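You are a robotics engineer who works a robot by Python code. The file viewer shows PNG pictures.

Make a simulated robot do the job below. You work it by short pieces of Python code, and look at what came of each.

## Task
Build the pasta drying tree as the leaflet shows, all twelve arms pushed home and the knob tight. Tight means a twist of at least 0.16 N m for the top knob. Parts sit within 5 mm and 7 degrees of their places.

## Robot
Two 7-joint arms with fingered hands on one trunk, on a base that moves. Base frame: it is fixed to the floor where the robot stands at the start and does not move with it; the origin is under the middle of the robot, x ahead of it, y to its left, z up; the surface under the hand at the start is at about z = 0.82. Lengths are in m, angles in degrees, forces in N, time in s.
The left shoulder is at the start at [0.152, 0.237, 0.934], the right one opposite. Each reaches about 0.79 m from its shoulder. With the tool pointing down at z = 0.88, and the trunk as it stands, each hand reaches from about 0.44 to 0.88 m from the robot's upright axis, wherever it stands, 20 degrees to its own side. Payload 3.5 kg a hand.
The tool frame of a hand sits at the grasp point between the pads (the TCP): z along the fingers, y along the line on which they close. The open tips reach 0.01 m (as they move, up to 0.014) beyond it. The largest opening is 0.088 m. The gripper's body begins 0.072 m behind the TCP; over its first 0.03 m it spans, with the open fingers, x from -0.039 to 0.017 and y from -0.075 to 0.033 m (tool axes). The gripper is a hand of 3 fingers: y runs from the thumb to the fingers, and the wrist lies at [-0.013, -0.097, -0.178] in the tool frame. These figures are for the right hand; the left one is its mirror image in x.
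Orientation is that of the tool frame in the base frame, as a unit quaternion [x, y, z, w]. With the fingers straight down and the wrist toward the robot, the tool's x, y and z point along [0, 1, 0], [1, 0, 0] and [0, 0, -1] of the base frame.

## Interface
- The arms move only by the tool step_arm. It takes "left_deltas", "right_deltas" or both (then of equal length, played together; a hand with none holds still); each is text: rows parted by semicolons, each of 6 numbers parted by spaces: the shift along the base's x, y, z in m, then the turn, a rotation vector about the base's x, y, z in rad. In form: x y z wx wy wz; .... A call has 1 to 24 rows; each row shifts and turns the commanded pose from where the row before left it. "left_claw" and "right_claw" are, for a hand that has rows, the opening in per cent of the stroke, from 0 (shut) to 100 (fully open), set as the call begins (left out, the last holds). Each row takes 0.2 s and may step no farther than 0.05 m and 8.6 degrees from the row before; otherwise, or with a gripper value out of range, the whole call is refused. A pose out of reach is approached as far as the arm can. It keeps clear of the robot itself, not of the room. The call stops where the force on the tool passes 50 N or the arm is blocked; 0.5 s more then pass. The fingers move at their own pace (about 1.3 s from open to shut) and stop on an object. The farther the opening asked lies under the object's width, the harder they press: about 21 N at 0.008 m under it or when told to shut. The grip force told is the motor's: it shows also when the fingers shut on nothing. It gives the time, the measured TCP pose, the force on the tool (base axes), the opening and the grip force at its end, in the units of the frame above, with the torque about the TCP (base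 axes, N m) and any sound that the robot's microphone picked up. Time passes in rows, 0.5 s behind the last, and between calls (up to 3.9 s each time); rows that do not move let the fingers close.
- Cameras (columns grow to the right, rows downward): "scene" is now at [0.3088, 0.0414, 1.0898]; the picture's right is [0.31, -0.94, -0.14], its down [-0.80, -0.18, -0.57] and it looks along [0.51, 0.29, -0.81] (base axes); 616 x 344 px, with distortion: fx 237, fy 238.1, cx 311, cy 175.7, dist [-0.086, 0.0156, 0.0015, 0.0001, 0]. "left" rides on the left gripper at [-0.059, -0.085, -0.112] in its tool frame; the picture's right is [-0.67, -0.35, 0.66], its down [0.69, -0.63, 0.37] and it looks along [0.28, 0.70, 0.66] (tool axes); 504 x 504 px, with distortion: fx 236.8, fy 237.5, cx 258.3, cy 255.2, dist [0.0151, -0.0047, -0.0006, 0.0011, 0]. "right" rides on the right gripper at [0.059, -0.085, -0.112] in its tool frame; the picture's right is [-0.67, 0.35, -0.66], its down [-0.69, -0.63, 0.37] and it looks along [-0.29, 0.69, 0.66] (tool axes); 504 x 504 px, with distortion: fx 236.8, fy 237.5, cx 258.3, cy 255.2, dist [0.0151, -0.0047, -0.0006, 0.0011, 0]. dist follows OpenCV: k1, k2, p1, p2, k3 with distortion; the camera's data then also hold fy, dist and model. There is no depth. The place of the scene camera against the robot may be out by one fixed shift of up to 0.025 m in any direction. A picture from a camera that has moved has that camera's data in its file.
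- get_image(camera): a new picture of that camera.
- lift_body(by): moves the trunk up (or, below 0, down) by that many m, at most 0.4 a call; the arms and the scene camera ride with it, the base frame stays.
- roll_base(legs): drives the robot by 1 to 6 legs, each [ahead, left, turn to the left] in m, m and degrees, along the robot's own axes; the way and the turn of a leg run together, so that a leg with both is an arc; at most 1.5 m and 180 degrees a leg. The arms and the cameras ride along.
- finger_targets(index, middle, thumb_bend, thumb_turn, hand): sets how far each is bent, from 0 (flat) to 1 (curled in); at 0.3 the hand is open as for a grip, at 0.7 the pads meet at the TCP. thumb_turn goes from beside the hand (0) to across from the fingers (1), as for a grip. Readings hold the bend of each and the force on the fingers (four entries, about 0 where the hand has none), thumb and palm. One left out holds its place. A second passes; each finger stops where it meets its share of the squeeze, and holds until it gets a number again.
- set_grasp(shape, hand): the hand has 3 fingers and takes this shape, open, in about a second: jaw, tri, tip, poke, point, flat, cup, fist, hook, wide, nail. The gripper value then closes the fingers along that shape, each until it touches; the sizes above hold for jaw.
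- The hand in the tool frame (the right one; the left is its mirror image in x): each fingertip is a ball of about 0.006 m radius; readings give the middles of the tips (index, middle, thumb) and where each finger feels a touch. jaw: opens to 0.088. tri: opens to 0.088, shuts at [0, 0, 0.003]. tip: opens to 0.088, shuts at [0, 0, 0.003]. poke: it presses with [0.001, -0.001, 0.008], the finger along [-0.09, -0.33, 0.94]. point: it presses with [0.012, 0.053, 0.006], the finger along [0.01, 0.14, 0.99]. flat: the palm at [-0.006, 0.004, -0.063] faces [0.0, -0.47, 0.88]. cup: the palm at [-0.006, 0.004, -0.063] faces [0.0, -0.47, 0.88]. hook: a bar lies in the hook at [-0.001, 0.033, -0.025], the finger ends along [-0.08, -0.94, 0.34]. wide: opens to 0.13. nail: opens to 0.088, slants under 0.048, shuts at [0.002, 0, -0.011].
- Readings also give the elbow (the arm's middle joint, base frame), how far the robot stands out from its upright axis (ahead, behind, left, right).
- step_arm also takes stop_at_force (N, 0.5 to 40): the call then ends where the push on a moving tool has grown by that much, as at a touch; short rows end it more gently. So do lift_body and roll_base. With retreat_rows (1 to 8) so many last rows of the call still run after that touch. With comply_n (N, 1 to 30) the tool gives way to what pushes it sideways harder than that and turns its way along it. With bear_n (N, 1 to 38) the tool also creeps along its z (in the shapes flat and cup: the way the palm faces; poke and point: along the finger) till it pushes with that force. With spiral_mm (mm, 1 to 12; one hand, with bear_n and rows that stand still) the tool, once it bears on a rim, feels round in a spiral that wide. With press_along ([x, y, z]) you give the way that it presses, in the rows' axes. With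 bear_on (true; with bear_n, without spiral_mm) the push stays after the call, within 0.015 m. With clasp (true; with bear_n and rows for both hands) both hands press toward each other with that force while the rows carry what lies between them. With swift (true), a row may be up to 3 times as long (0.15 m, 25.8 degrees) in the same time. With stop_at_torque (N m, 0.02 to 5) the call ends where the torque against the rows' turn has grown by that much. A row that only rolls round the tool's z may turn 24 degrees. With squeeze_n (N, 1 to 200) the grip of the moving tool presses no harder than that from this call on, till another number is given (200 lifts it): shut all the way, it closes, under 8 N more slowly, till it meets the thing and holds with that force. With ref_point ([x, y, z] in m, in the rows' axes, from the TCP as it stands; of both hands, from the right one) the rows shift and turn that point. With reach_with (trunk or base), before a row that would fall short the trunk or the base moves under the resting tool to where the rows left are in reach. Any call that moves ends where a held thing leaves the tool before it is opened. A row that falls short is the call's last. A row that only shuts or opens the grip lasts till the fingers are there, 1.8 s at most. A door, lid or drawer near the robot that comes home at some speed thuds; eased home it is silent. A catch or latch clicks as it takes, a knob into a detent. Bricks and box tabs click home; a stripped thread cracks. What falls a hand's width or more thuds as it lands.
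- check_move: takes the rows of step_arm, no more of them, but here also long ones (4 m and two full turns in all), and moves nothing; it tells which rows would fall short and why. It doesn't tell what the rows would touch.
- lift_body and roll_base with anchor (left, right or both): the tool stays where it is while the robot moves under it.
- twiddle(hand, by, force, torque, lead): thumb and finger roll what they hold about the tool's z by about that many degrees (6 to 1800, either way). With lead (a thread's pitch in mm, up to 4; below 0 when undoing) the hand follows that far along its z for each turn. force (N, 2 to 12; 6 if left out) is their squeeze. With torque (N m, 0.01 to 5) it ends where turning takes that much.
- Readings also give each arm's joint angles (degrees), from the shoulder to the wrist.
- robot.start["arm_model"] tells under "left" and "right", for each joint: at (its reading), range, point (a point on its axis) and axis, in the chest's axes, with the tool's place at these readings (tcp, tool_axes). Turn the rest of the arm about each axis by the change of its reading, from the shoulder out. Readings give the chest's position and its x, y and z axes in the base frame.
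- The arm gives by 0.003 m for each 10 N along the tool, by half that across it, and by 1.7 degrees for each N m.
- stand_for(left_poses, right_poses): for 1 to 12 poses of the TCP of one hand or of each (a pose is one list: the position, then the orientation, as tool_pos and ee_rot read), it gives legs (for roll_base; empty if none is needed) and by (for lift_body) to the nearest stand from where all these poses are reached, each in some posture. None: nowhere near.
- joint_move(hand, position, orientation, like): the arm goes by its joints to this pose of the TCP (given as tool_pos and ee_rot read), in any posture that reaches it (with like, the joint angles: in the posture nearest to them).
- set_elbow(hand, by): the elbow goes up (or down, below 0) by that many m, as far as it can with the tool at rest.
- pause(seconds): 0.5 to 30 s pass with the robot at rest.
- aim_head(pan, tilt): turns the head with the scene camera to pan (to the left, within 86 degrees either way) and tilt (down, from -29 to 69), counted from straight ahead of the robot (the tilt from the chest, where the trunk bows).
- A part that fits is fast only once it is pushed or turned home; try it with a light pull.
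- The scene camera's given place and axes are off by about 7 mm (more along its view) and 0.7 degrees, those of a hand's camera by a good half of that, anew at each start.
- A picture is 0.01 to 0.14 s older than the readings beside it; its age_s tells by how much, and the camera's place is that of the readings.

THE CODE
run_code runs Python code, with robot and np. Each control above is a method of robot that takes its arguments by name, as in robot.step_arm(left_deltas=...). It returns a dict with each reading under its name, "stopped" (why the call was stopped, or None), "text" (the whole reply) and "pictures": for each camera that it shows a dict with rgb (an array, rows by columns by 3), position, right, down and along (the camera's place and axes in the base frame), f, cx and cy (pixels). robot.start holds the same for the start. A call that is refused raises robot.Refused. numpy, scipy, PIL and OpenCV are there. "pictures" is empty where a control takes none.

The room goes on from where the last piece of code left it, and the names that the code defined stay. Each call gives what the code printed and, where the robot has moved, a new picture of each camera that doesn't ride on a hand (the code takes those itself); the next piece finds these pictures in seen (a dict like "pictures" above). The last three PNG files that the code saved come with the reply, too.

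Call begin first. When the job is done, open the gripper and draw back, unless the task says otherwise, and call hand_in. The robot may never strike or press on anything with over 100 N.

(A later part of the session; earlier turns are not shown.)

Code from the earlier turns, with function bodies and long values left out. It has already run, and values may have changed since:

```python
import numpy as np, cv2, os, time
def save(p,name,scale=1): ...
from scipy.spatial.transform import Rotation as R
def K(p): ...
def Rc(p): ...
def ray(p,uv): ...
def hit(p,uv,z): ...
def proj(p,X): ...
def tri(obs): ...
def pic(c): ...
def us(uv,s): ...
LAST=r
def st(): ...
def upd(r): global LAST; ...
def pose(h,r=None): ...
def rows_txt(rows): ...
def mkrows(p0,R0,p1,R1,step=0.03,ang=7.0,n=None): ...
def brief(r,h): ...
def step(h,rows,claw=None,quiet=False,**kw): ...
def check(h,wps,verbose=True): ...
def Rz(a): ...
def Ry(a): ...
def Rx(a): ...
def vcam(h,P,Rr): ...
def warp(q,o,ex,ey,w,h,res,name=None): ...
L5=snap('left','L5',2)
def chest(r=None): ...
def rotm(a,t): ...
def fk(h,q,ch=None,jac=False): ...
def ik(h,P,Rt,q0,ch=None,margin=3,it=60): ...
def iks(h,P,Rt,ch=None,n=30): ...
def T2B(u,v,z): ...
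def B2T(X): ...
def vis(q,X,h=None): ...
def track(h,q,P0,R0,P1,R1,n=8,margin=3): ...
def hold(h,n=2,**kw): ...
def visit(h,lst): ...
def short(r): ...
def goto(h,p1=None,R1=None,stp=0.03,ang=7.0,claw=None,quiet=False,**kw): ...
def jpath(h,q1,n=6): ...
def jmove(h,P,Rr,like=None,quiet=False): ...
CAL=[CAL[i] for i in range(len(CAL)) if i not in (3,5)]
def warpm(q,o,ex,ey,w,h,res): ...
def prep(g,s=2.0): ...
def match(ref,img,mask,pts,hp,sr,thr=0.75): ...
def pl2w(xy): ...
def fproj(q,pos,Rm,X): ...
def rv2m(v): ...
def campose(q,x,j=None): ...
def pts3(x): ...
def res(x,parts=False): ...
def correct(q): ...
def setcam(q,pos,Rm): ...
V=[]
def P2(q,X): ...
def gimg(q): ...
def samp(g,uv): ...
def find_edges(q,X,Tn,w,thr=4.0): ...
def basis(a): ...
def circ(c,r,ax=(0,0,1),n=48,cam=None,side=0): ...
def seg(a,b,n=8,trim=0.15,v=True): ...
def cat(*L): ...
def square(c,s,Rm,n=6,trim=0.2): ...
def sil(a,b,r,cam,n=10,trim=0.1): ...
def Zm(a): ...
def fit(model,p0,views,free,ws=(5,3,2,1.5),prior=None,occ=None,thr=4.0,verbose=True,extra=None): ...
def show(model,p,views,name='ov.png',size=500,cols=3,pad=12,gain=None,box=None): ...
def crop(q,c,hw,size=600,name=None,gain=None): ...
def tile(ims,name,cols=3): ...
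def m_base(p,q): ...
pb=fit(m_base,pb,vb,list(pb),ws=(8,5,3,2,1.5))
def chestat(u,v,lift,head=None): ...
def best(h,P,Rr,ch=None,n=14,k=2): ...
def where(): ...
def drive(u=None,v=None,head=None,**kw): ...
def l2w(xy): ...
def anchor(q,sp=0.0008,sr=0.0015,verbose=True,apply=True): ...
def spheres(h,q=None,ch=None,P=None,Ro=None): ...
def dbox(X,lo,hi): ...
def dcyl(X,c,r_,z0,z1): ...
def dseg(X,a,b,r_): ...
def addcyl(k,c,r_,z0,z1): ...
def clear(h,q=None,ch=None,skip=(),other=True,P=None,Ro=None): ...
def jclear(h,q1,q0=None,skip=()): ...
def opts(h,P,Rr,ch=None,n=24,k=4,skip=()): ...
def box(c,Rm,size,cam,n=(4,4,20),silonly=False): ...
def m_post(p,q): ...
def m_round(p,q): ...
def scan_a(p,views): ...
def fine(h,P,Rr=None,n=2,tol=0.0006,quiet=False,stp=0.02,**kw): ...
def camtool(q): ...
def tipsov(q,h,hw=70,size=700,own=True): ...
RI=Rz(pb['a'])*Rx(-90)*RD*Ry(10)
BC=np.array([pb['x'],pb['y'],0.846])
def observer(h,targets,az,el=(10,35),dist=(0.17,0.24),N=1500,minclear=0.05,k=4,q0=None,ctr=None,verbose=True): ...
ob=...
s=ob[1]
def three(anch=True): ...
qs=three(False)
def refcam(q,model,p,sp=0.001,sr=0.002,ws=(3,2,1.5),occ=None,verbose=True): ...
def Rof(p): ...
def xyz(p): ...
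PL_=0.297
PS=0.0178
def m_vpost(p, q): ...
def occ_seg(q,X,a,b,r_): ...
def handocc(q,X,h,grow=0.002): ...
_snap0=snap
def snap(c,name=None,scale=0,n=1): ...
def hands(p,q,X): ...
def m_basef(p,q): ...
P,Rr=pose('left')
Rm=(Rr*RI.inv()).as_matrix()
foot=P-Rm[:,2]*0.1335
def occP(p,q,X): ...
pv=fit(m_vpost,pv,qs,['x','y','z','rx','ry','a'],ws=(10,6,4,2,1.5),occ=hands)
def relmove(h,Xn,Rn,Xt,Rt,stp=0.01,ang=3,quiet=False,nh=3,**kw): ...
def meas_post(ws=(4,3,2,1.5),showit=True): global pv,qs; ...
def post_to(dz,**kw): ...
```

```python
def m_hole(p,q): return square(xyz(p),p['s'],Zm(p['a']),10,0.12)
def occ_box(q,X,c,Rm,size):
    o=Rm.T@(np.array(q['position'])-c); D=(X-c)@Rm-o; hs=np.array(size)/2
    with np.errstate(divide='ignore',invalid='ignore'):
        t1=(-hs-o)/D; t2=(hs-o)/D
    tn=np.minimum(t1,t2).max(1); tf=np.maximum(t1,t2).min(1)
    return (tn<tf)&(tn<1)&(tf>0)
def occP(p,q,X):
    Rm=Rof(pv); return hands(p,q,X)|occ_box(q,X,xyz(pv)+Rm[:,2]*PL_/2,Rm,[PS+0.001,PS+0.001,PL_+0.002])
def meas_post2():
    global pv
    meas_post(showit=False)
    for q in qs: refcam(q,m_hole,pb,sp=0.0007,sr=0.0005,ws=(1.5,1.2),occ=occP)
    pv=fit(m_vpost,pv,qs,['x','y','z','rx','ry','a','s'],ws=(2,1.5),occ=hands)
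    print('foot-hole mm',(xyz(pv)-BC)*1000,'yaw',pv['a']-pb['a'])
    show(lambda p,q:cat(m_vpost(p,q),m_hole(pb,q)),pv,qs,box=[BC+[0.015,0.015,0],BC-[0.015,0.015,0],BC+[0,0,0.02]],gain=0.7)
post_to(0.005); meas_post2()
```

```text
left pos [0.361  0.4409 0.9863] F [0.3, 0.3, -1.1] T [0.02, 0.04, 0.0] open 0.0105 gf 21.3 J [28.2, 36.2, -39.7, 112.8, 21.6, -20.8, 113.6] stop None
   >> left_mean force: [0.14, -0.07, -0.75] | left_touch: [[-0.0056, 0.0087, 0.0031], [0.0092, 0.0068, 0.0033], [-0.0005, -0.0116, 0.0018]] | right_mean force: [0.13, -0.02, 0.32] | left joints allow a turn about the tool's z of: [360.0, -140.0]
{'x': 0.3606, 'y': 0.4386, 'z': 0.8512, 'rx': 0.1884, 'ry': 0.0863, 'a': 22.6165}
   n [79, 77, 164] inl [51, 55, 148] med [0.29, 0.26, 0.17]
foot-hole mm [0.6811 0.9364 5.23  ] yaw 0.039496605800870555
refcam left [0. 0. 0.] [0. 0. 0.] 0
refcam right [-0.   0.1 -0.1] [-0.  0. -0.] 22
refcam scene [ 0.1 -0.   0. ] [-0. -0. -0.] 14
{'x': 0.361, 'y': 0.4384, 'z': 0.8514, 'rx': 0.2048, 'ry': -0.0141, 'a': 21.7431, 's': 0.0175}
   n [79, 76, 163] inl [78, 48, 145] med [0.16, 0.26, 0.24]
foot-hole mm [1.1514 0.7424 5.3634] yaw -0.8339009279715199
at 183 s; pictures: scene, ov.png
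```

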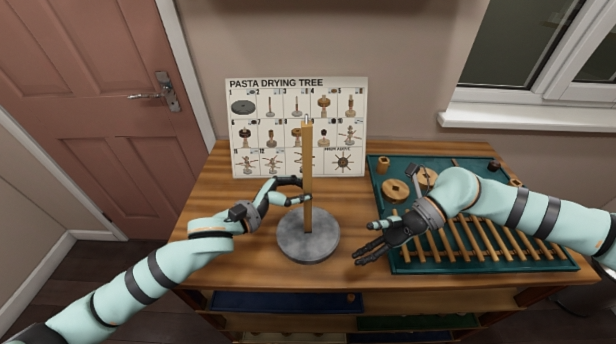

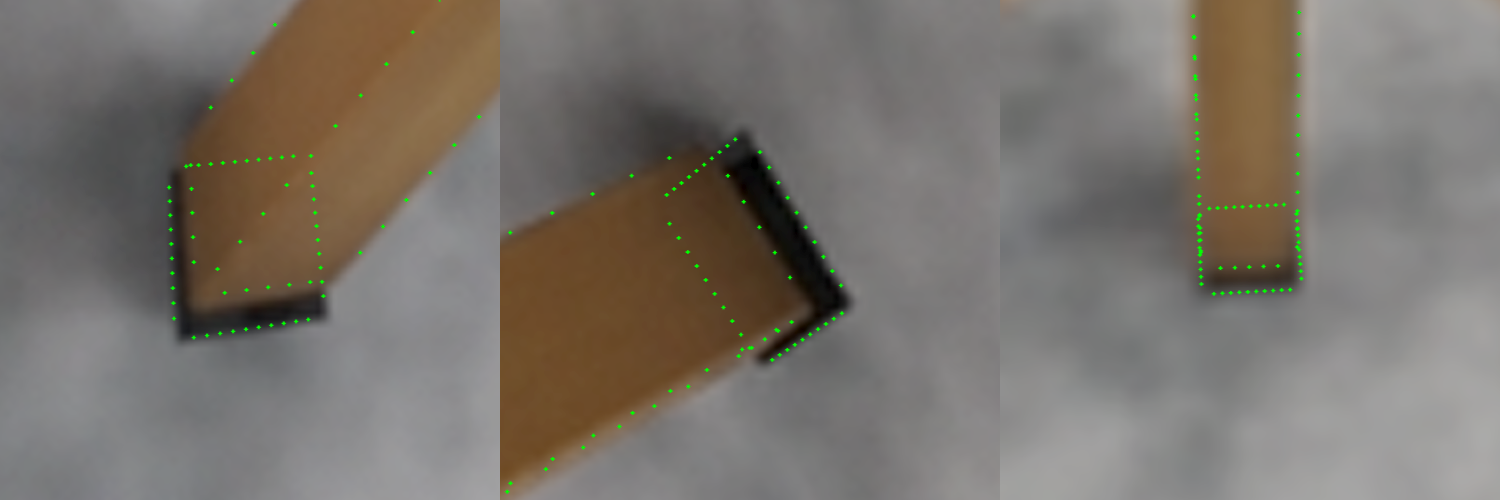

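```python
r=step('left',[[-0.001,-0.0008,0,0,0,np.radians(0.4)]]+[np.zeros(6)]*2,quiet=True)
z0=pose('left')[0][2]
r=step('left',[[0,0,-0.002,0,0,0]]*8,stop_at_force=4); print('down',z0-pose('left')[0][2])
qs=three(); tile([crop(q,BC+[0,0,0.01],hw,500,gain=0.7) for q,hw in zip(qs,(45,35,20))],'c.png')
```

```text
left pos [0.3585 0.4381 0.9824] F [0.1, 0.0, 0.9] T [0.02, 0.0, -0.04] open 0.0106 gf 20.7 J [27.0, 35.3, -39.3, 113.0, 20.8, -21.1, 113.2] stop stopped in row 5 (left hand): the force on the tool changed by as much as was asked; the commanded pose now lies on the row's line, as far along as the tool got
   >> left_touch: [[-0.0057, 0.0076, 0.0029], [0.0095, 0.0072, 0.0029], [-0.0005, -0.0114, 0.0019]] | left joints allow a turn about the tool's z of: [360.0, -140.0] | stopped in row 5 (left hand): the force on the tool changed by as much as was asked; the commanded pose now lies on the row's line, as far along as the tool got
down 0.006999999999999895
at 185 s; pictures: scene, c.png
```

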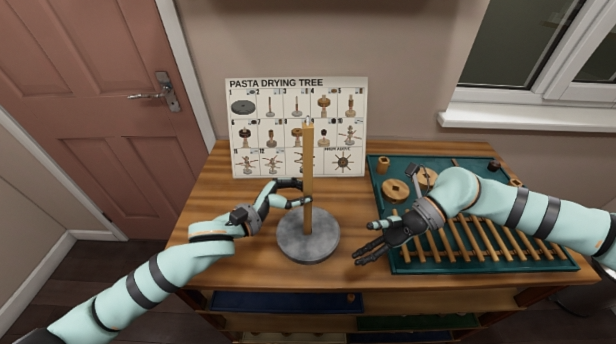

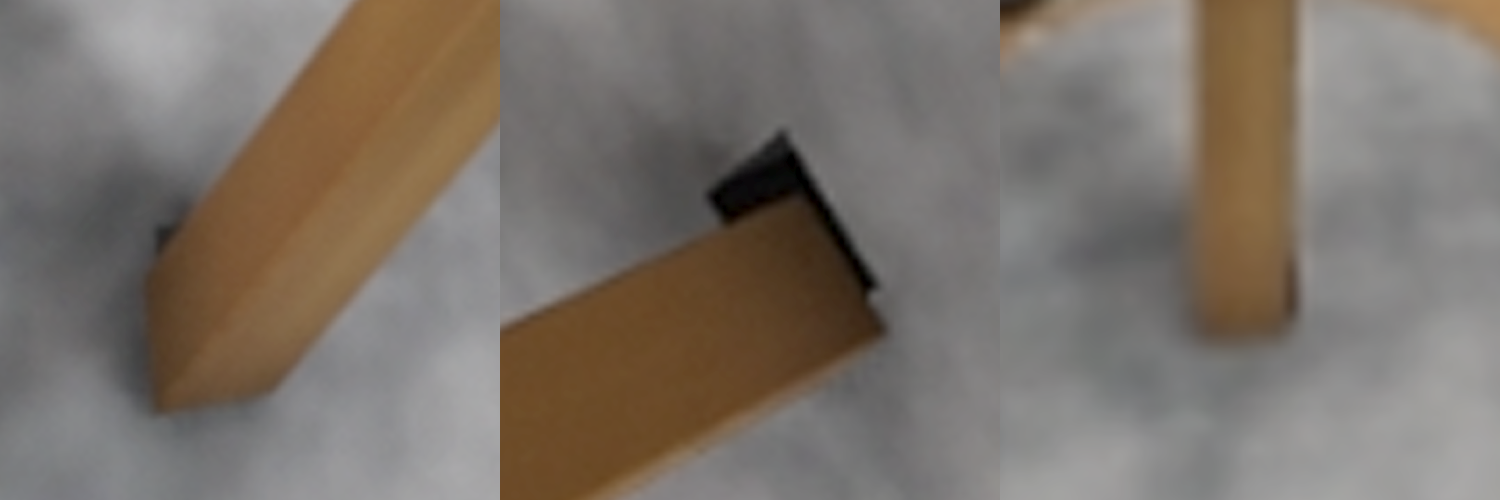

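```python
def handocc(q,X,h,grow=0.002):
    P,Rr=q['tools'][h]; tips=np.array(q['tips'][h]); sg=-1 if h=='left' else 1
    bad=np.zeros(len(X),bool); chain=[]
    for i in (0,1):
        kn=np.array([tips[i][0]*1.3,0.035,-0.052]); mid=(kn+tips[i])/2+[0,0.006,0]; chain+=[(tips[i],mid,0.007),(mid,kn,0.010)]
    tb=np.array([0.004*sg,-0.025,-0.065]); mid=(tb+tips[2])/2+[0,-0.009,0.004]; chain+=[(tips[2],mid,0.008),(mid,tb,0.014)]
    if q['cam']!=h:
        chain+=[(np.array([-0.003*sg,0.03,-0.055]),np.array([-0.008*sg,-0.025,-0.095]),0.024),(np.array([-0.013*sg,-0.042,-0.103]),np.array([-0.013*sg,-0.1,-0.18]),0.045),(np.array([0.059*sg,-0.085,-0.112]),np.array([0.066*sg,-0.1,-0.128]),0.024)]
    else:
        uv=np.clip(np.nan_to_num(P2(q,X)),0,503).astype(int); bad|=MASKB[h][uv[:,1],uv[:,0]]>0
    for a,b,r_ in chain: bad|=occ_seg(q,X,P+Rr.apply(a),P+Rr.apply(b),r_+grow)
    return bad
MASKB={}
for h in ['left','right']:
    pl=np.array([(0,490),(70,535),(230,440),(360,408),(390,425),(390,500),(320,645),(170,830),(165,900),(110,1008),(0,1008)])/2
    if h=='right': pl[:,0]=520-pl[:,0]
    m=np.zeros((504,504),np.uint8); cv2.fillPoly(m,[pl.astype(np.int32)],1); MASKB[h]=cv2.dilate(m,np.ones((11,11),np.uint8))
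def m_vpost(p,q):
    Rm=Rof(p); L=p.get('L',PL_); return box(xyz(p)+Rm[:,2]*L/2,Rm,[p['s'],p['s'],L],q['position'],n=(7,7,50))
def meas_post2(ws=(4,3,2,1.5),free=['x','y','z','rx','ry','a']):
    global pv,qs
    qs=three(False)
    for q in qs:
        q['usemask']=False
        if anchor(q,0.001,0.002,verbose=False) is None: refcam(q,m_basef,pb,occ=occP,verbose=False)
    pv=fit(m_vpost,pv,qs,free,ws=ws,occ=hands,verbose=False)
    for q in qs: refcam(q,m_hole,pb,sp=0.0007,sr=0.0005,ws=(1.5,1.2),occ=occP,verbose=False)
    pv=fit(m_vpost,pv,qs,free,ws=(2,1.5),occ=hands)
    print('foot-hole mm',(xyz(pv)-BC)*1000,'yaw',pv['a']-pb['a'],'tcp',camtool(qs[0])[0])
    show(lambda p,q:cat(m_vpost(p,q),m_hole(pb,q)),pv,qs,box=[BC+[0.015,0.015,0],BC-[0.015,0.015,0],BC+[0,0,0.02]],gain=0.7)
pv.update(x=BC[0]-0.006,y=BC[1]-0.001,z=BC[2],ry=2.3,L=PL_,s=0.0178)
meas_post2((6,4,3,2),['x','y','z','rx','ry','a','L']); os.replace('ov.png','ov1.png')
r=step('left',[[0,0,0.002,0,0,0]]*3+[np.zeros(6)]*3); pv['z']+=0.005
meas_post2((8,5,3,2),['x','y','z','rx','ry','a','L'])
```

```text
{'x': 0.3544, 'y': 0.4371, 'z': 0.8442, 'rx': 0.1421, 'ry': 1.6407, 'a': 21.7102, 'L': 0.3}
   n [132, 85, 179] inl [98, 60, 157] med [0.37, 0.4, 0.27]
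foot-hole mm [-5.5128 -0.5459 -1.83  ] yaw -0.8668516370065582 tcp [0.359  0.4392 0.9819]
left pos [0.3581 0.4391 0.9895] F [-0.3, 0.0, -0.3] T [0.01, 0.03, 0.02] open 0.0106 gf 21.2 J [27.2, 35.5, -39.1, 113.7, 21.4, -22.1, 113.5] stop None
   >> left_mean force: [-0.11, 0.25, -0.35] | left_touch: [[-0.006, 0.0076, 0.0028], [0.0096, 0.0068, 0.0025], [-0.0001, -0.011, 0.002]] | right_mean force: [-0.1, -0.02, 0.29] | left joints allow a turn about the tool's z of: [360.0, -140.0]
{'x': 0.3548, 'y': 0.4391, 'z': 0.8425, 'rx': 0.8273, 'ry': 0.9962, 'a': 23.1985, 'L': 0.3067}
   n [128, 84, 177] inl [83, 50, 134] med [0.25, 0.38, 0.28]
foot-hole mm [-5.1026  1.4939 -3.5283] yaw 0.6214683246883972 tcp [0.3584 0.4388 0.9873]
at 186 s; pictures: scene, ov1.png, ov.png
```

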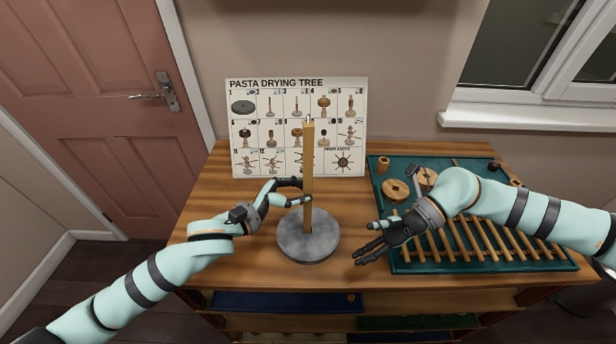

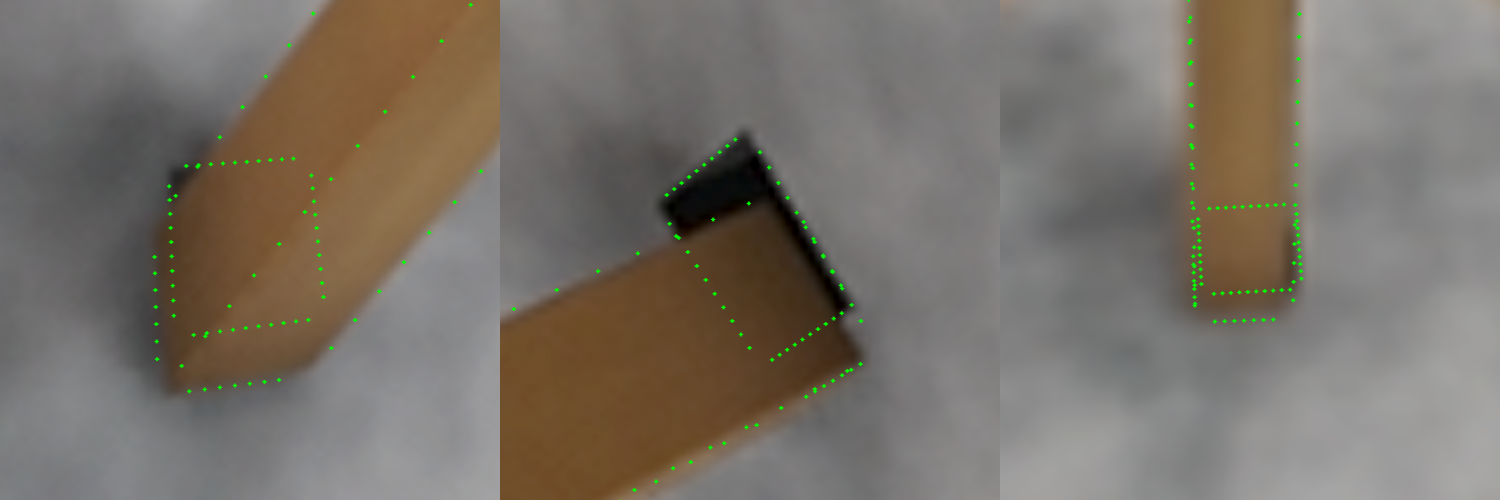

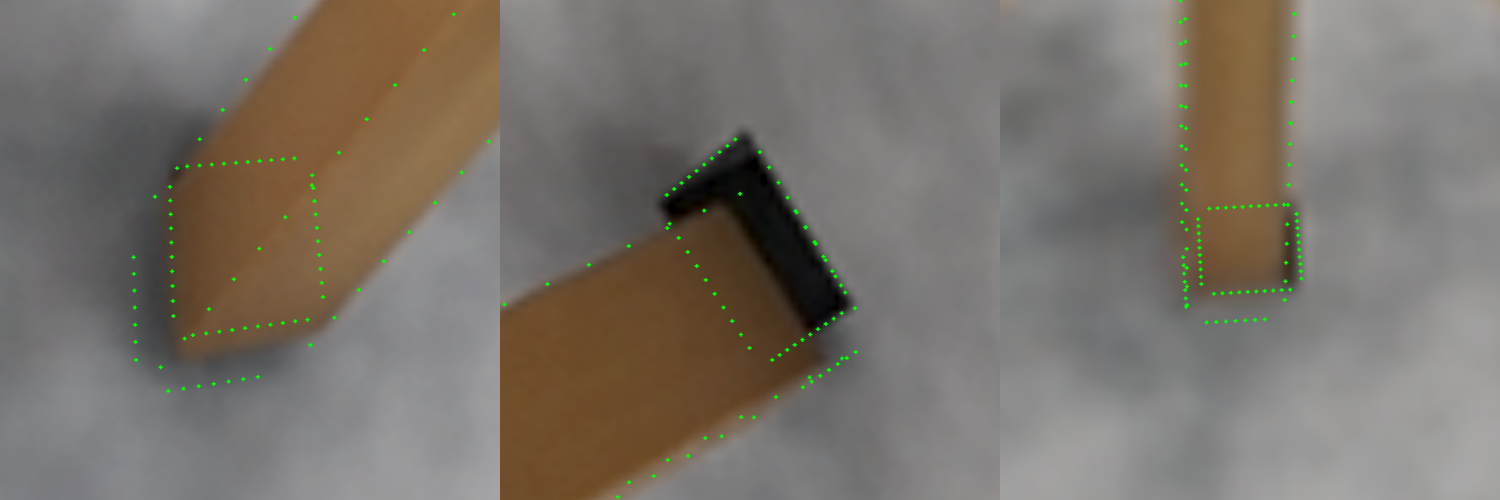

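```python
def chan(qs,mode):
    for q in qs:
        a=np.dstack([cv2.GaussianBlur(q['rgb'][:,:,c].astype('f4'),(0,0),0.5) for c in range(3)])
        if mode=='wood': d=a[:,:,0]-a[:,:,2]; a=np.dstack([d,0*d,0*d])
        q['g']=a
def meas_post2(ws=(4,3,2),free=['x','y','z','rx','ry','a'],new=True):
    global pv,qs
    if new:
        qs=three(False)
        for q in qs:
            q['usemask']=False
            if anchor(q,0.001,0.002,verbose=False) is None: refcam(q,m_basef,pb,occ=occP,verbose=False)
    chan(qs,'wood'); pv=fit(m_vpost,pv,qs,free,ws=ws,occ=hands,verbose=False); chan(qs,'rgb')
    for q in qs: refcam(q,m_hole,pb,sp=0.0007,sr=0.0005,ws=(1.5,1.2),occ=occP,verbose=False)
    pv=fit(m_vpost,pv,qs,free,ws=(1.2,1.2),occ=hands)
    print('foot-hole mm',(xyz(pv)-BC)*1000,'yaw',pv['a']-pb['a'],'tcp',camtool(qs[0])[0])
    show(lambda p,q:cat(m_vpost(p,q),m_hole(pb,q)),pv,qs,box=[BC+[0.015,0.015,0],BC-[0.015,0.015,0],BC+[0,0,0.02]],gain=0.7)
pv.update(z=0.85,L=0.2985)
meas_post2((5,4,3,2),['x','y','z','rx','ry','a','L'],new=False)
post_to(0.004); meas_post2()
```

```text
{'x': 0.3549, 'y': 0.439, 'z': 0.8513, 'rx': 0.789, 'ry': 0.9975, 'a': 23.6174, 'L': 0.298}
   n [116, 80, 179] inl [85, 62, 153] med [0.23, 0.33, 0.28]
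foot-hole mm [-5.0115  1.32    5.2678] yaw 1.0403926707511424 tcp [0.3584 0.4388 0.9873]
left pos [0.3603 0.4409 0.9876] F [0.6, 0.5, -0.2] T [0.02, 0.02, -0.01] open 0.0106 gf 21.1 J [27.8, 36.0, -39.8, 111.9, 21.1, -18.1, 112.3] stop None
   >> left_mean force: [0.07, -0.15, -0.96] | left_touch: [[-0.0062, 0.0078, 0.0029], [0.0093, 0.0069, 0.0028], [-0.0002, -0.0115, 0.0022]] | right_mean force: [-0.19, -0.1, -0.09] | left joints allow a turn about the tool's z of: [360.0, -140.0]
{'x': 0.3605, 'y': 0.4389, 'z': 0.8499, 'rx': 0.1824, 'ry': -0.152, 'a': 22.0511}
   n [128, 78, 181] inl [84, 54, 165] med [0.31, 0.29, 0.16]
foot-hole mm [0.6464 1.2094 3.8947] yaw -0.5259324270407113 tcp [0.3611 0.4404 0.9862]
at 187 s; pictures: scene, ov.png
```

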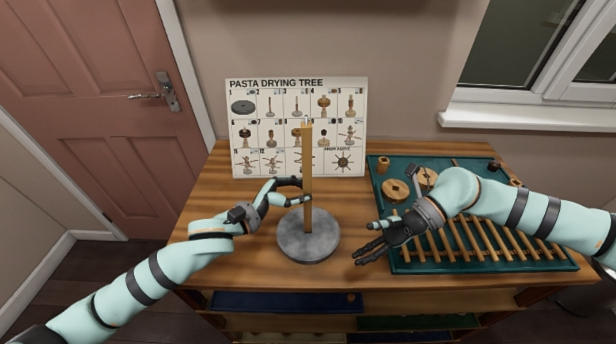

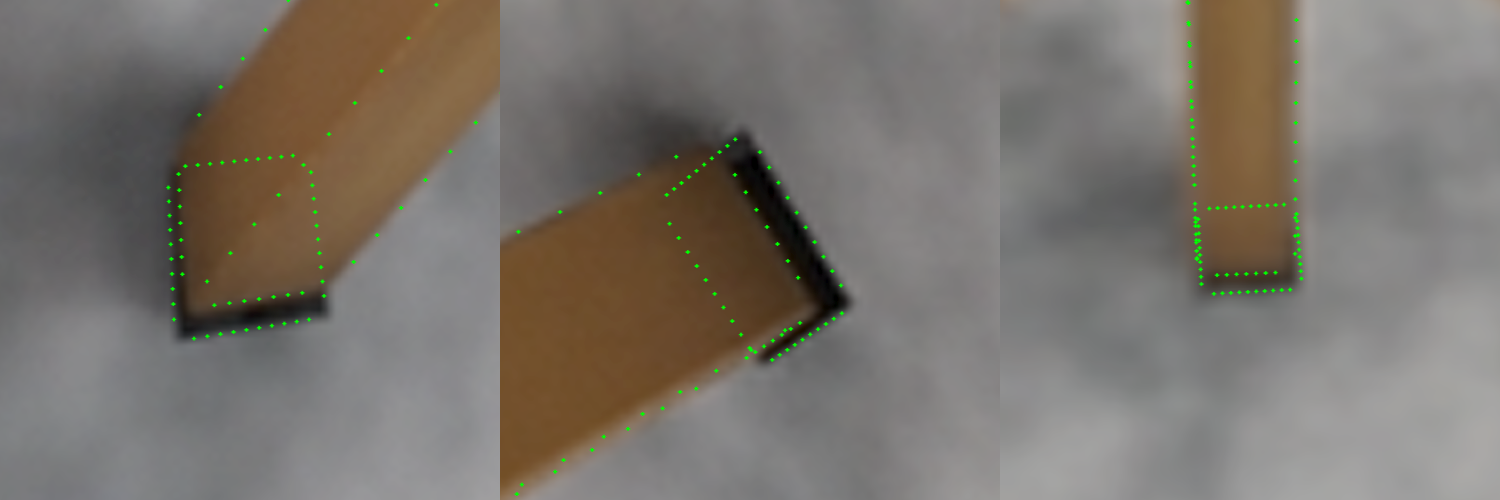

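```python
for it in range(5):
    e=xyz(pv)-BC
    if np.linalg.norm(e[:2])<0.0003 and e[2]<0.0028: break
    d=np.array([-e[0],-e[1],0.002-e[2]])
    r=step('left',[np.r_[d,0,0,0]]+[np.zeros(6)]*3,quiet=True); print('move',d*1000,r['left_wrist_force'])
    for k,v in zip('xyz',d): pv[k]+=v
    meas_post2((3,2))
```

```text
move [-0.6464 -1.2094 -1.8947] [-0.3, -0.3, -0.8]
{'x': 0.3565, 'y': 0.4373, 'z': 0.8478, 'rx': -0.3873, 'ry': 1.5378, 'a': 23.0461}
   n [140, 80, 181] inl [91, 56, 162] med [0.22, 0.33, 0.2]
foot-hole mm [-3.3847 -0.3506  1.8169] yaw 0.4690309608446164 tcp [0.3609 0.4401 0.9846]
move [3.3847 0.3506 0.1831] [0.2, 0.7, 0.0]
{'x': 0.3593, 'y': 0.4371, 'z': 0.8485, 'rx': -0.1753, 'ry': 2.16, 'a': 21.644}
   n [136, 79, 128] inl [97, 43, 79] med [0.24, 0.55, 0.46]
foot-hole mm [-0.6235 -0.5733  2.5301] yaw -0.9330397798501551 tcp [0.3648 0.4401 0.985 ]
move [ 0.6235  0.5733 -0.5301] [0.7, 0.1, -0.2]
{'x': 0.364, 'y': 0.439, 'z': 0.8473, 'rx': 0.1558, 'ry': 0.25, 'a': 24.5068}
   n [128, 80, 177] inl [70, 65, 158] med [0.42, 0.28, 0.25]
foot-hole mm [4.1099 1.3511 1.342 ] yaw 1.9297827510062362 tcp [0.3656 0.4409 0.9841]
move [-4.1099 -1.3511  0.658 ] [0.1, 0.7, -0.6]
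{'x': 0.3595, 'y': 0.4387, 'z': 0.848, 'rx': 0.2723, 'ry': 0.2754, 'a': 22.469}
   n [133, 79, 177] inl [93, 59, 153] med [0.26, 0.34, 0.2]
foot-hole mm [-0.3513  1.0475  2.0204] yaw -0.10805688101484279 tcp [0.3613 0.4396 0.9851]
move [ 0.3513 -1.0475 -0.0204] [-0.3, 0.1, -0.2]
{'x': 0.3599, 'y': 0.4372, 'z': 0.8486, 'rx': 0.4232, 'ry': 0.7405, 'a': 21.0768}
   n [129, 82, 126] inl [113, 45, 86] med [0.25, 0.51, 0.44]
foot-hole mm [-0.0114 -0.4118  2.5857] yaw -1.5002715142964362 tcp [0.3615 0.4387 0.9855]
at 192 s; pictures: scene, ov.png
```

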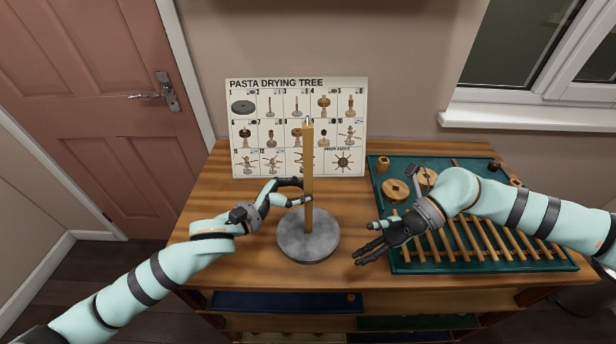

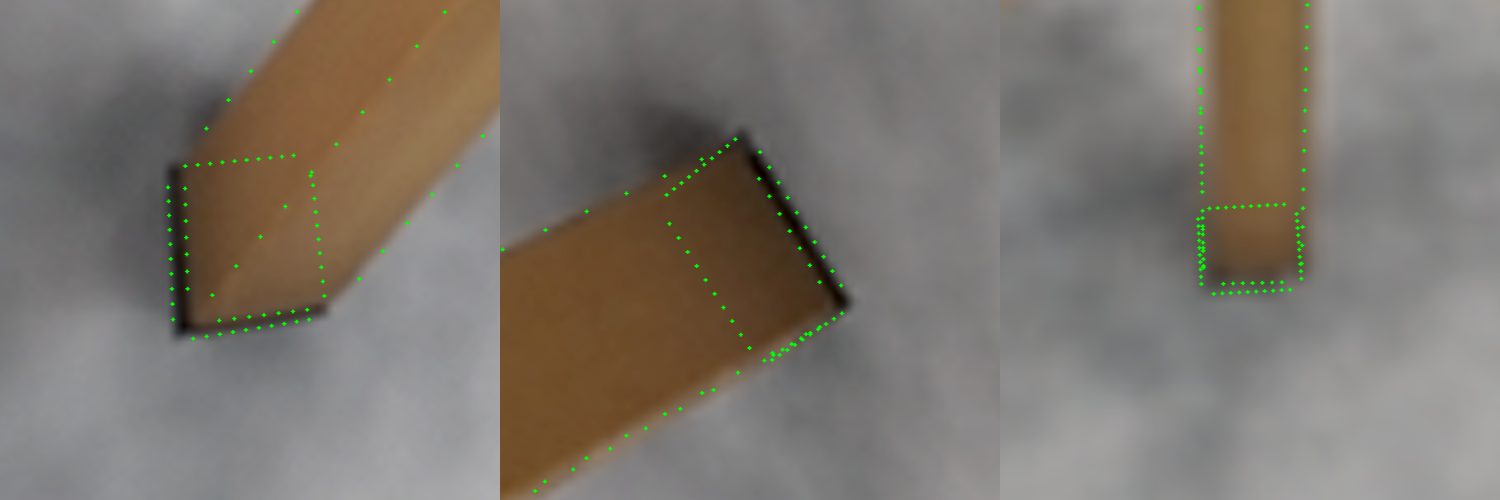

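```python
z0=pose('left')[0][2]
r=step('left',[[0,0.0002,-0.002,0,0,0]]+[[0,0,-0.002,0,0,0]]*5,stop_at_force=2.5); print('down',z0-pose('left')[0][2])
qs=three(); tile([crop(q,BC+[0,0,0.01],hw,500,gain=0.7) for q,hw in zip(qs,(45,35,20))],'c.png')
```

```text
left pos [0.3617 0.4376 0.9741] F [0.1, 0.4, -1.0] T [0.02, 0.01, 0.0] open 0.011 gf 20.9 J [26.9, 34.7, -40.3, 110.1, 19.9, -16.2, 110.7] stop None
   >> left_touch: [[-0.004, 0.0078, 0.0033], [0.0104, 0.007, 0.0027], [0.0003, -0.0103, 0.0024]] | left joints allow a turn about the tool's z of: [360.0, -140.0]
down 0.012500000000000067
at 193 s; pictures: scene, c.png
```

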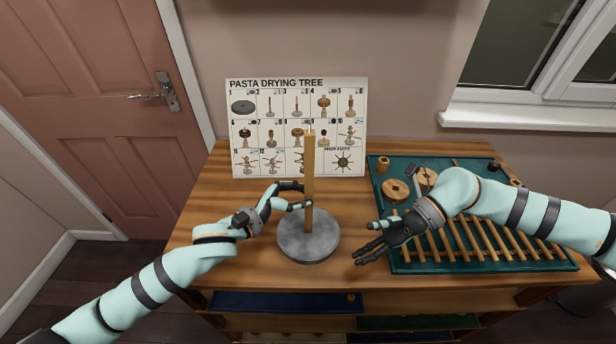

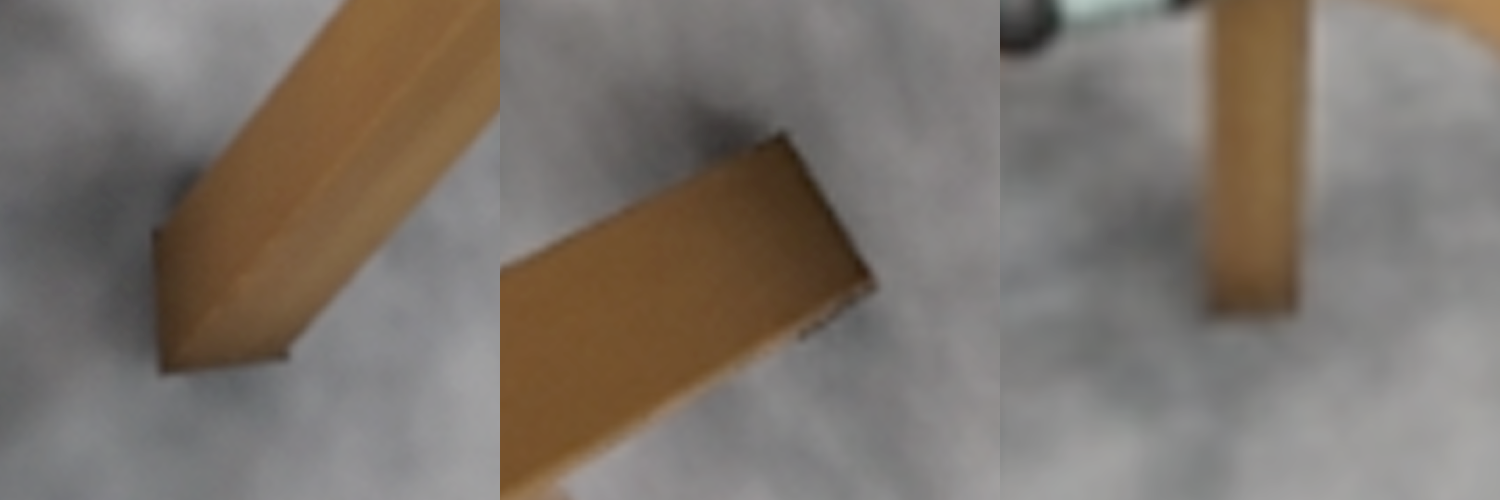

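```python
r=step('left',[[0,0,-0.002,0,0,0]]*12,stop_at_force=6); print('down',z0-pose('left')[0][2])
r=hold('left',3); brief(r,'left')
def m_ppost(p,q):   # post standing in the base; z = its top
    Rm=Rof(p); top=xyz(p); L=top[2]-0.847
    X,T,v=box(top-Rm[:,2]*L/2,Rm,[p['s'],p['s'],L],q['position'],n=(7,7,50))
    return X,T,v&(X[:,2]>0.85)
pt=dict(x=BC[0],y=BC[1],z=0.8486+0.298-(z0-pose('left')[0][2]),rx=0.,ry=0.,a=pb['a'],s=0.0178)
qs=three()
for q in qs: q['usemask']=False
refcam(qs[1],m_basef,pb,occ=occP,verbose=False)
pt=fit(m_ppost,pt,qs,['x','y','z','rx','ry','a'],ws=(4,3,2,1.5),occ=hands); show(m_ppost,pt,qs); print((xyz(pt)-BC)*1000)
```

```text
left pos [0.3612 0.4382 0.9634] F [-0.2, -0.6, 1.0] T [-0.02, -0.02, 0.02] open 0.0111 gf 20.9 J [26.2, 34.3, -40.7, 108.5, 19.2, -14.1, 109.4] stop stopped in row 9 (left hand): the force on the tool changed by as much as was asked; the commanded pose now lies on the row's line, as far along as the tool got
   >> left_touch: [[-0.0036, 0.0074, 0.0038], [0.0103, 0.0071, 0.0032], [0.0013, -0.0109, 0.0014]] | left joints allow a turn about the tool's z of: [360.0, -140.0] | stopped in row 9 (left hand): the force on the tool changed by as much as was asked; the commanded pose now lies on the row's line, as far along as the tool got
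down 0.0232
left pos [0.3609 0.4382 0.9634] F [0.4, 0.1, 1.0] T [-0.02, 0.0, 0.0] open 0.0111 gf 21.1 J [26.2, 34.3, -40.7, 108.5, 19.2, -14.0, 109.4] stop None
   >> left_mean force: [-0.21, -0.19, 0.96] | left_touch: [[-0.0038, 0.0079, 0.0039], [0.0101, 0.0072, 0.0026], [0.0008, -0.0109, 0.0016]] | right_mean force: [0.16, -0.06, -0.07] | left joints allow a turn about the tool's z of: [360.0, -140.0]
{'x': 0.3601, 'y': 0.4344, 'z': 1.1226, 'rx': 0.5044, 'ry': -0.0997, 'a': 22.0168}
   n [116, 76, 163] inl [80, 46, 140] med [0.21, 0.45, 0.24]
[  0.262   -3.2471 276.6435]
at 196 s; pictures: scene, ov.png
```

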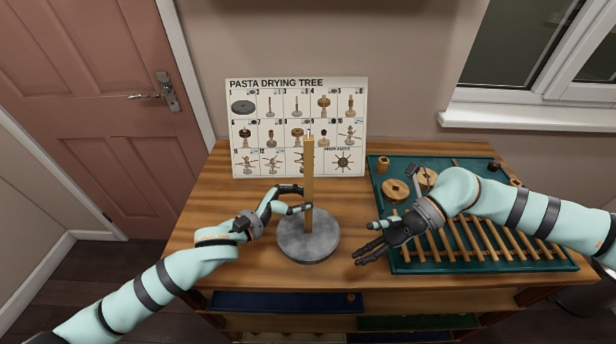

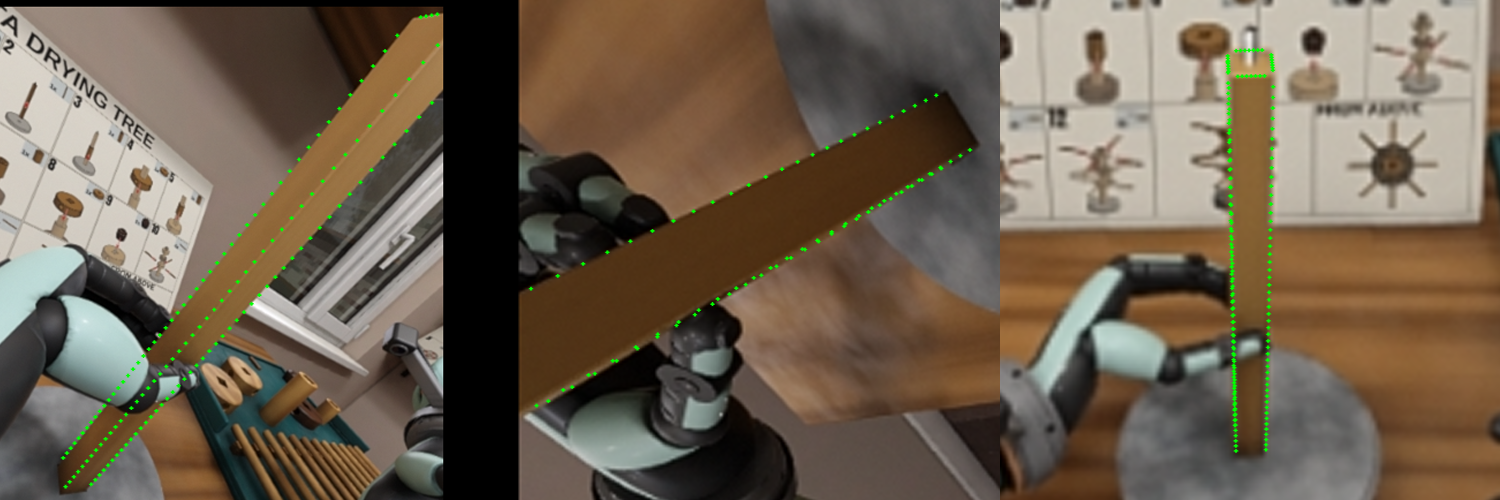

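```python
def meas_top(anch=True,free=['x','y','z','rx','ry','a'],ws=(4,3,2,1.5),showit=True):
    global pt,qs
    qs=three()
    for q in qs: q['usemask']=False
    pt=fit(m_ppost,pt,[qs[0],qs[2]],free,ws=ws,occ=hands); print('top-base mm',(xyz(pt)-BC)*1000)
    if showit: show(m_ppost,pt,qs)
r=step('left',[[0,0,-0.001,0,0,0]]*14,stop_at_force=15); print('down',z0-pose('left')[0][2],r['left_fingertips'])
meas_top()
```

```text
left pos [0.3611 0.4381 0.9525] F [-0.3, 0.5, 11.8] T [-0.03, 0.03, 0.0] open 0.0113 gf 21.1 J [25.8, 33.5, -41.2, 106.3, 18.3, -11.4, 108.1] stop None
   >> left_touch: [[-0.004, 0.0081, 0.0029], [0.009, 0.0069, 0.0027], [-0.0001, -0.0104, 0.0021]] | left joints allow a turn about the tool's z of: [360.0, -140.0]
down 0.03410000000000002 [[-0.0033, 0.0108, 0.0029], [0.0092, 0.0104, 0.0029], [-0.0004, -0.0145, 0.0019]]
{'x': 0.3618, 'y': 0.4323, 'z': 1.1222, 'rx': 0.973, 'ry': 0.3306, 'a': 21.6755}
   n [110, 163] inl [71, 140] med [0.21, 0.21]
top-base mm [  1.8745  -5.3405 276.1894]
at 199 s; pictures: scene, ov.png
```

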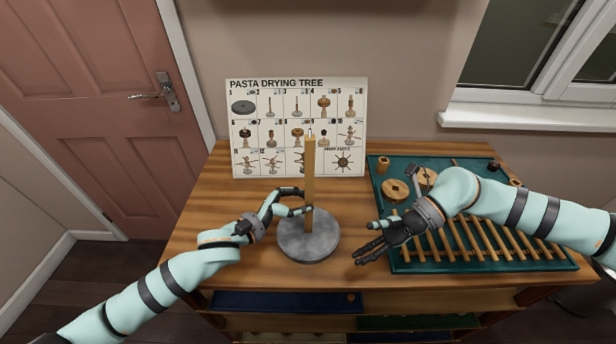

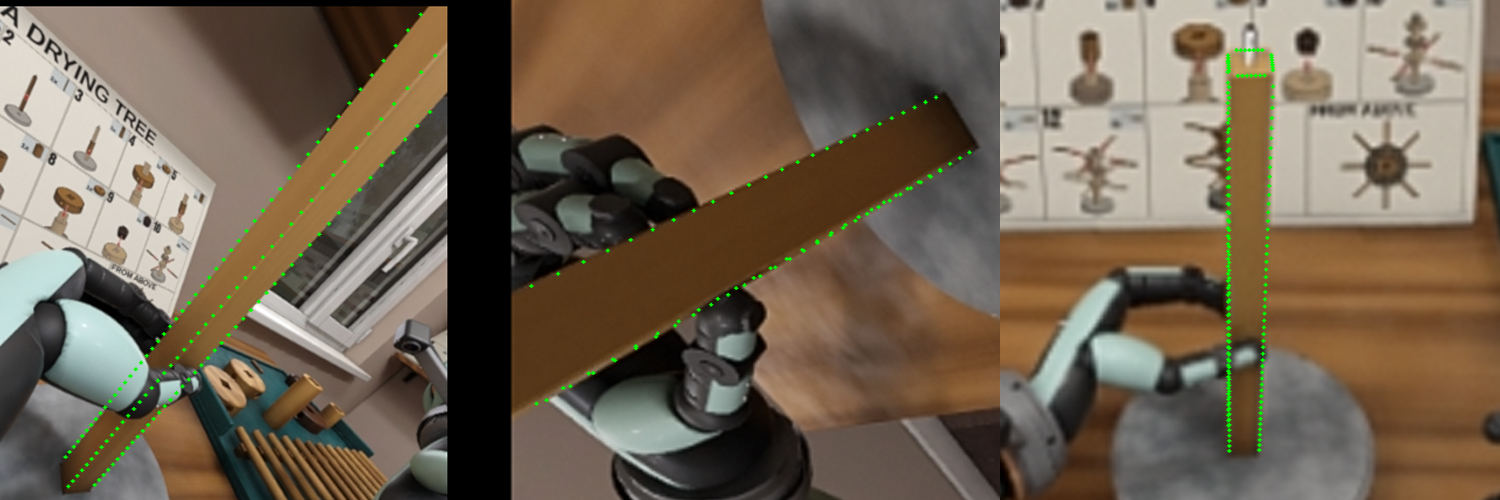

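```python
def mf(r,h): return np.array(r.get(h+'_mean force',r[h+'_wrist_force']))
for i in range(6):
    r=step('left',[[0,0,0.002,0,0,0]]+[np.zeros(6)]*3,quiet=True); print(pose('left')[0],mf(r,'left'))
    if mf(r,'left')[2]<-4: break
meas_top(showit=False)
```

```text
[0.3608 0.4363 0.9544] [0.18 0.54 8.38]
[0.3628 0.4377 0.9542] [-0.25 -0.19  4.25]
[0.362  0.4374 0.955 ] [-0.82 -0.19  0.62]
[0.3619 0.4369 0.9568] [-1.07 -0.4  -1.29]
[0.3619 0.4371 0.959 ] [-0.71 -0.11 -1.22]
[0.3617 0.4373 0.9606] [-0.51 -0.76 -1.41]
{'x': 0.362, 'y': 0.4336, 'z': 1.1273, 'rx': 0.727, 'ry': 0.213, 'a': 21.5259}
   n [110, 160] inl [73, 140] med [0.22, 0.24]
top-base mm [  2.0711  -4.0628 281.2586]
at 205 s; pictures: scene
```

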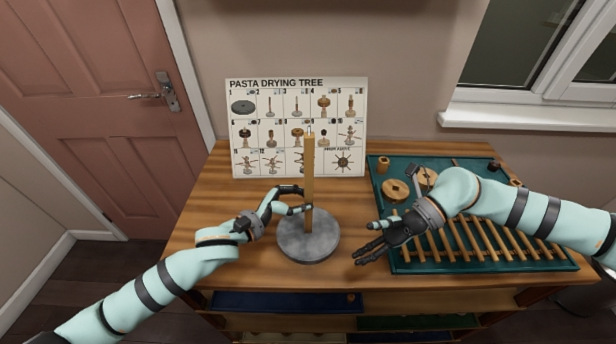

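```python
r=step('left',[[0,0,-0.001,0,0,0]]*14,stop_at_force=8)
meas_top(showit=False)
ims=[]
for q in [L5,V[0],CAL[10]]:
    c=P2(q,BC)[0]; hw=22; size=500; s=size/(2*hw); im=crop(q,c,hw,size,gain=0.45)
    for d,col in [(0.022,(0,255,0)),(0.026,(255,0,0))]:
        for a in (P2(q,square(BC-[0,0,d],0.0188,Zm(pb['a']),6,0)[0])-c)*s+size/2: cv2.circle(im,(int(a[0]*16),int(a[1]*16)),25,col,-1,cv2.LINE_AA,4)
    ims.append(im)
tile(ims,'c.png')
```

```text
left pos [0.3607 0.4371 0.9546] F [-0.2, 0.4, 1.2] T [-0.03, 0.07, -0.01] open 0.0113 gf 20.9 J [25.7, 33.8, -40.9, 107.3, 19.1, -12.7, 108.1] stop stopped in row 12 (left hand): the force on the tool changed by as much as was asked; the commanded pose now lies on the row's line, as far along as the tool got
   >> left_touch: [[-0.0034, 0.0071, 0.0023], [0.0093, 0.0065, 0.0031], [0.0025, -0.0107, 0.0021]] | left joints allow a turn about the tool's z of: [360.0, -140.0] | stopped in row 12 (left hand): the force on the tool changed by as much as was asked; the commanded pose now lies on the row's line, as far along as the tool got
{'x': 0.3597, 'y': 0.4328, 'z': 1.1227, 'rx': 0.8718, 'ry': -0.1868, 'a': 21.3168}
   n [108, 161] inl [71, 144] med [0.25, 0.26]
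top-base mm [ -0.1486  -4.8114 276.6584]
at 208 s; pictures: scene, c.png
```

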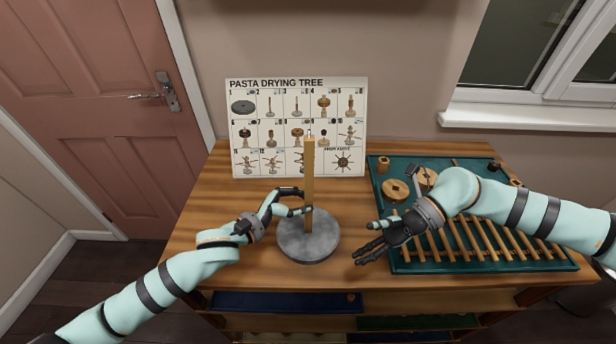

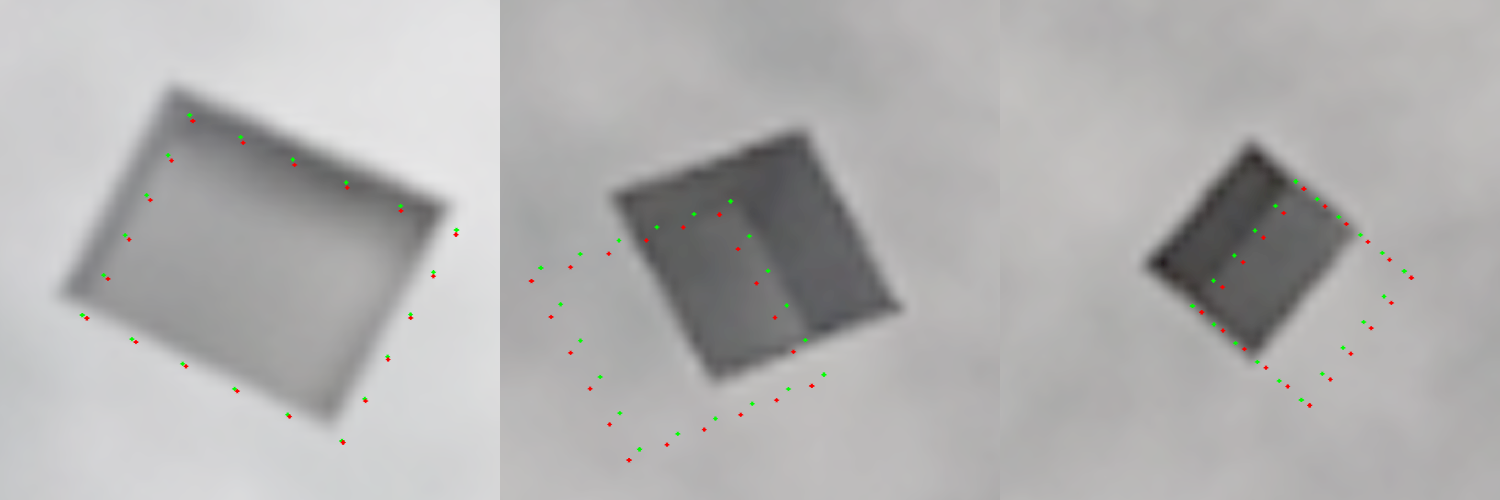

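```python
r=step('left',[[0,0.0015,0,0,0,0]]+[np.zeros(6)]*5,claw=60)
P,Rr=pose('left')
r=goto('left',P-Rr.apply([0,0,0.07])+[0,0,0.02],stp=0.02); hold('left')
meas_top()
```

```text
left pos [0.3613 0.4395 0.9536] F [0.8, -0.3, -0.1] T [-0.01, 0.01, 0.02] open 0.0507 gf 0.0 J [25.8, 34.0, -41.0, 107.1, 19.1, -12.2, 108.0] stop None
   >> left_mean force: [0.09, 0.03, 0.4] | right_mean force: [-0.23, -0.15, -0.14] | left joints allow a turn about the tool's z of: [360.0, -140.0]
left pos [0.3324 0.5008 0.9805] F [1.1, -1.2, -0.1] T [0.02, -0.04, 0.02] open 0.051 gf 0.0 J [24.0, 48.2, -38.3, 114.1, 25.0, -8.0, 110.0] stop None
   >> left joints allow a turn about the tool's z of: [360.0, -140.0]
   T [0.4754 0.3678 0.9805] err mm [ 0.4 -1.7 -1.5] deg [0. 0. 0.]
{'x': 0.3603, 'y': 0.4378, 'z': 1.1229, 'rx': -0.035, 'ry': -0.0176, 'a': 21.3338}
   n [123, 123] inl [89, 97] med [0.24, 0.22]
top-base mm [  0.3944   0.143  276.9295]
at 211 s; pictures: scene, ov.png
```

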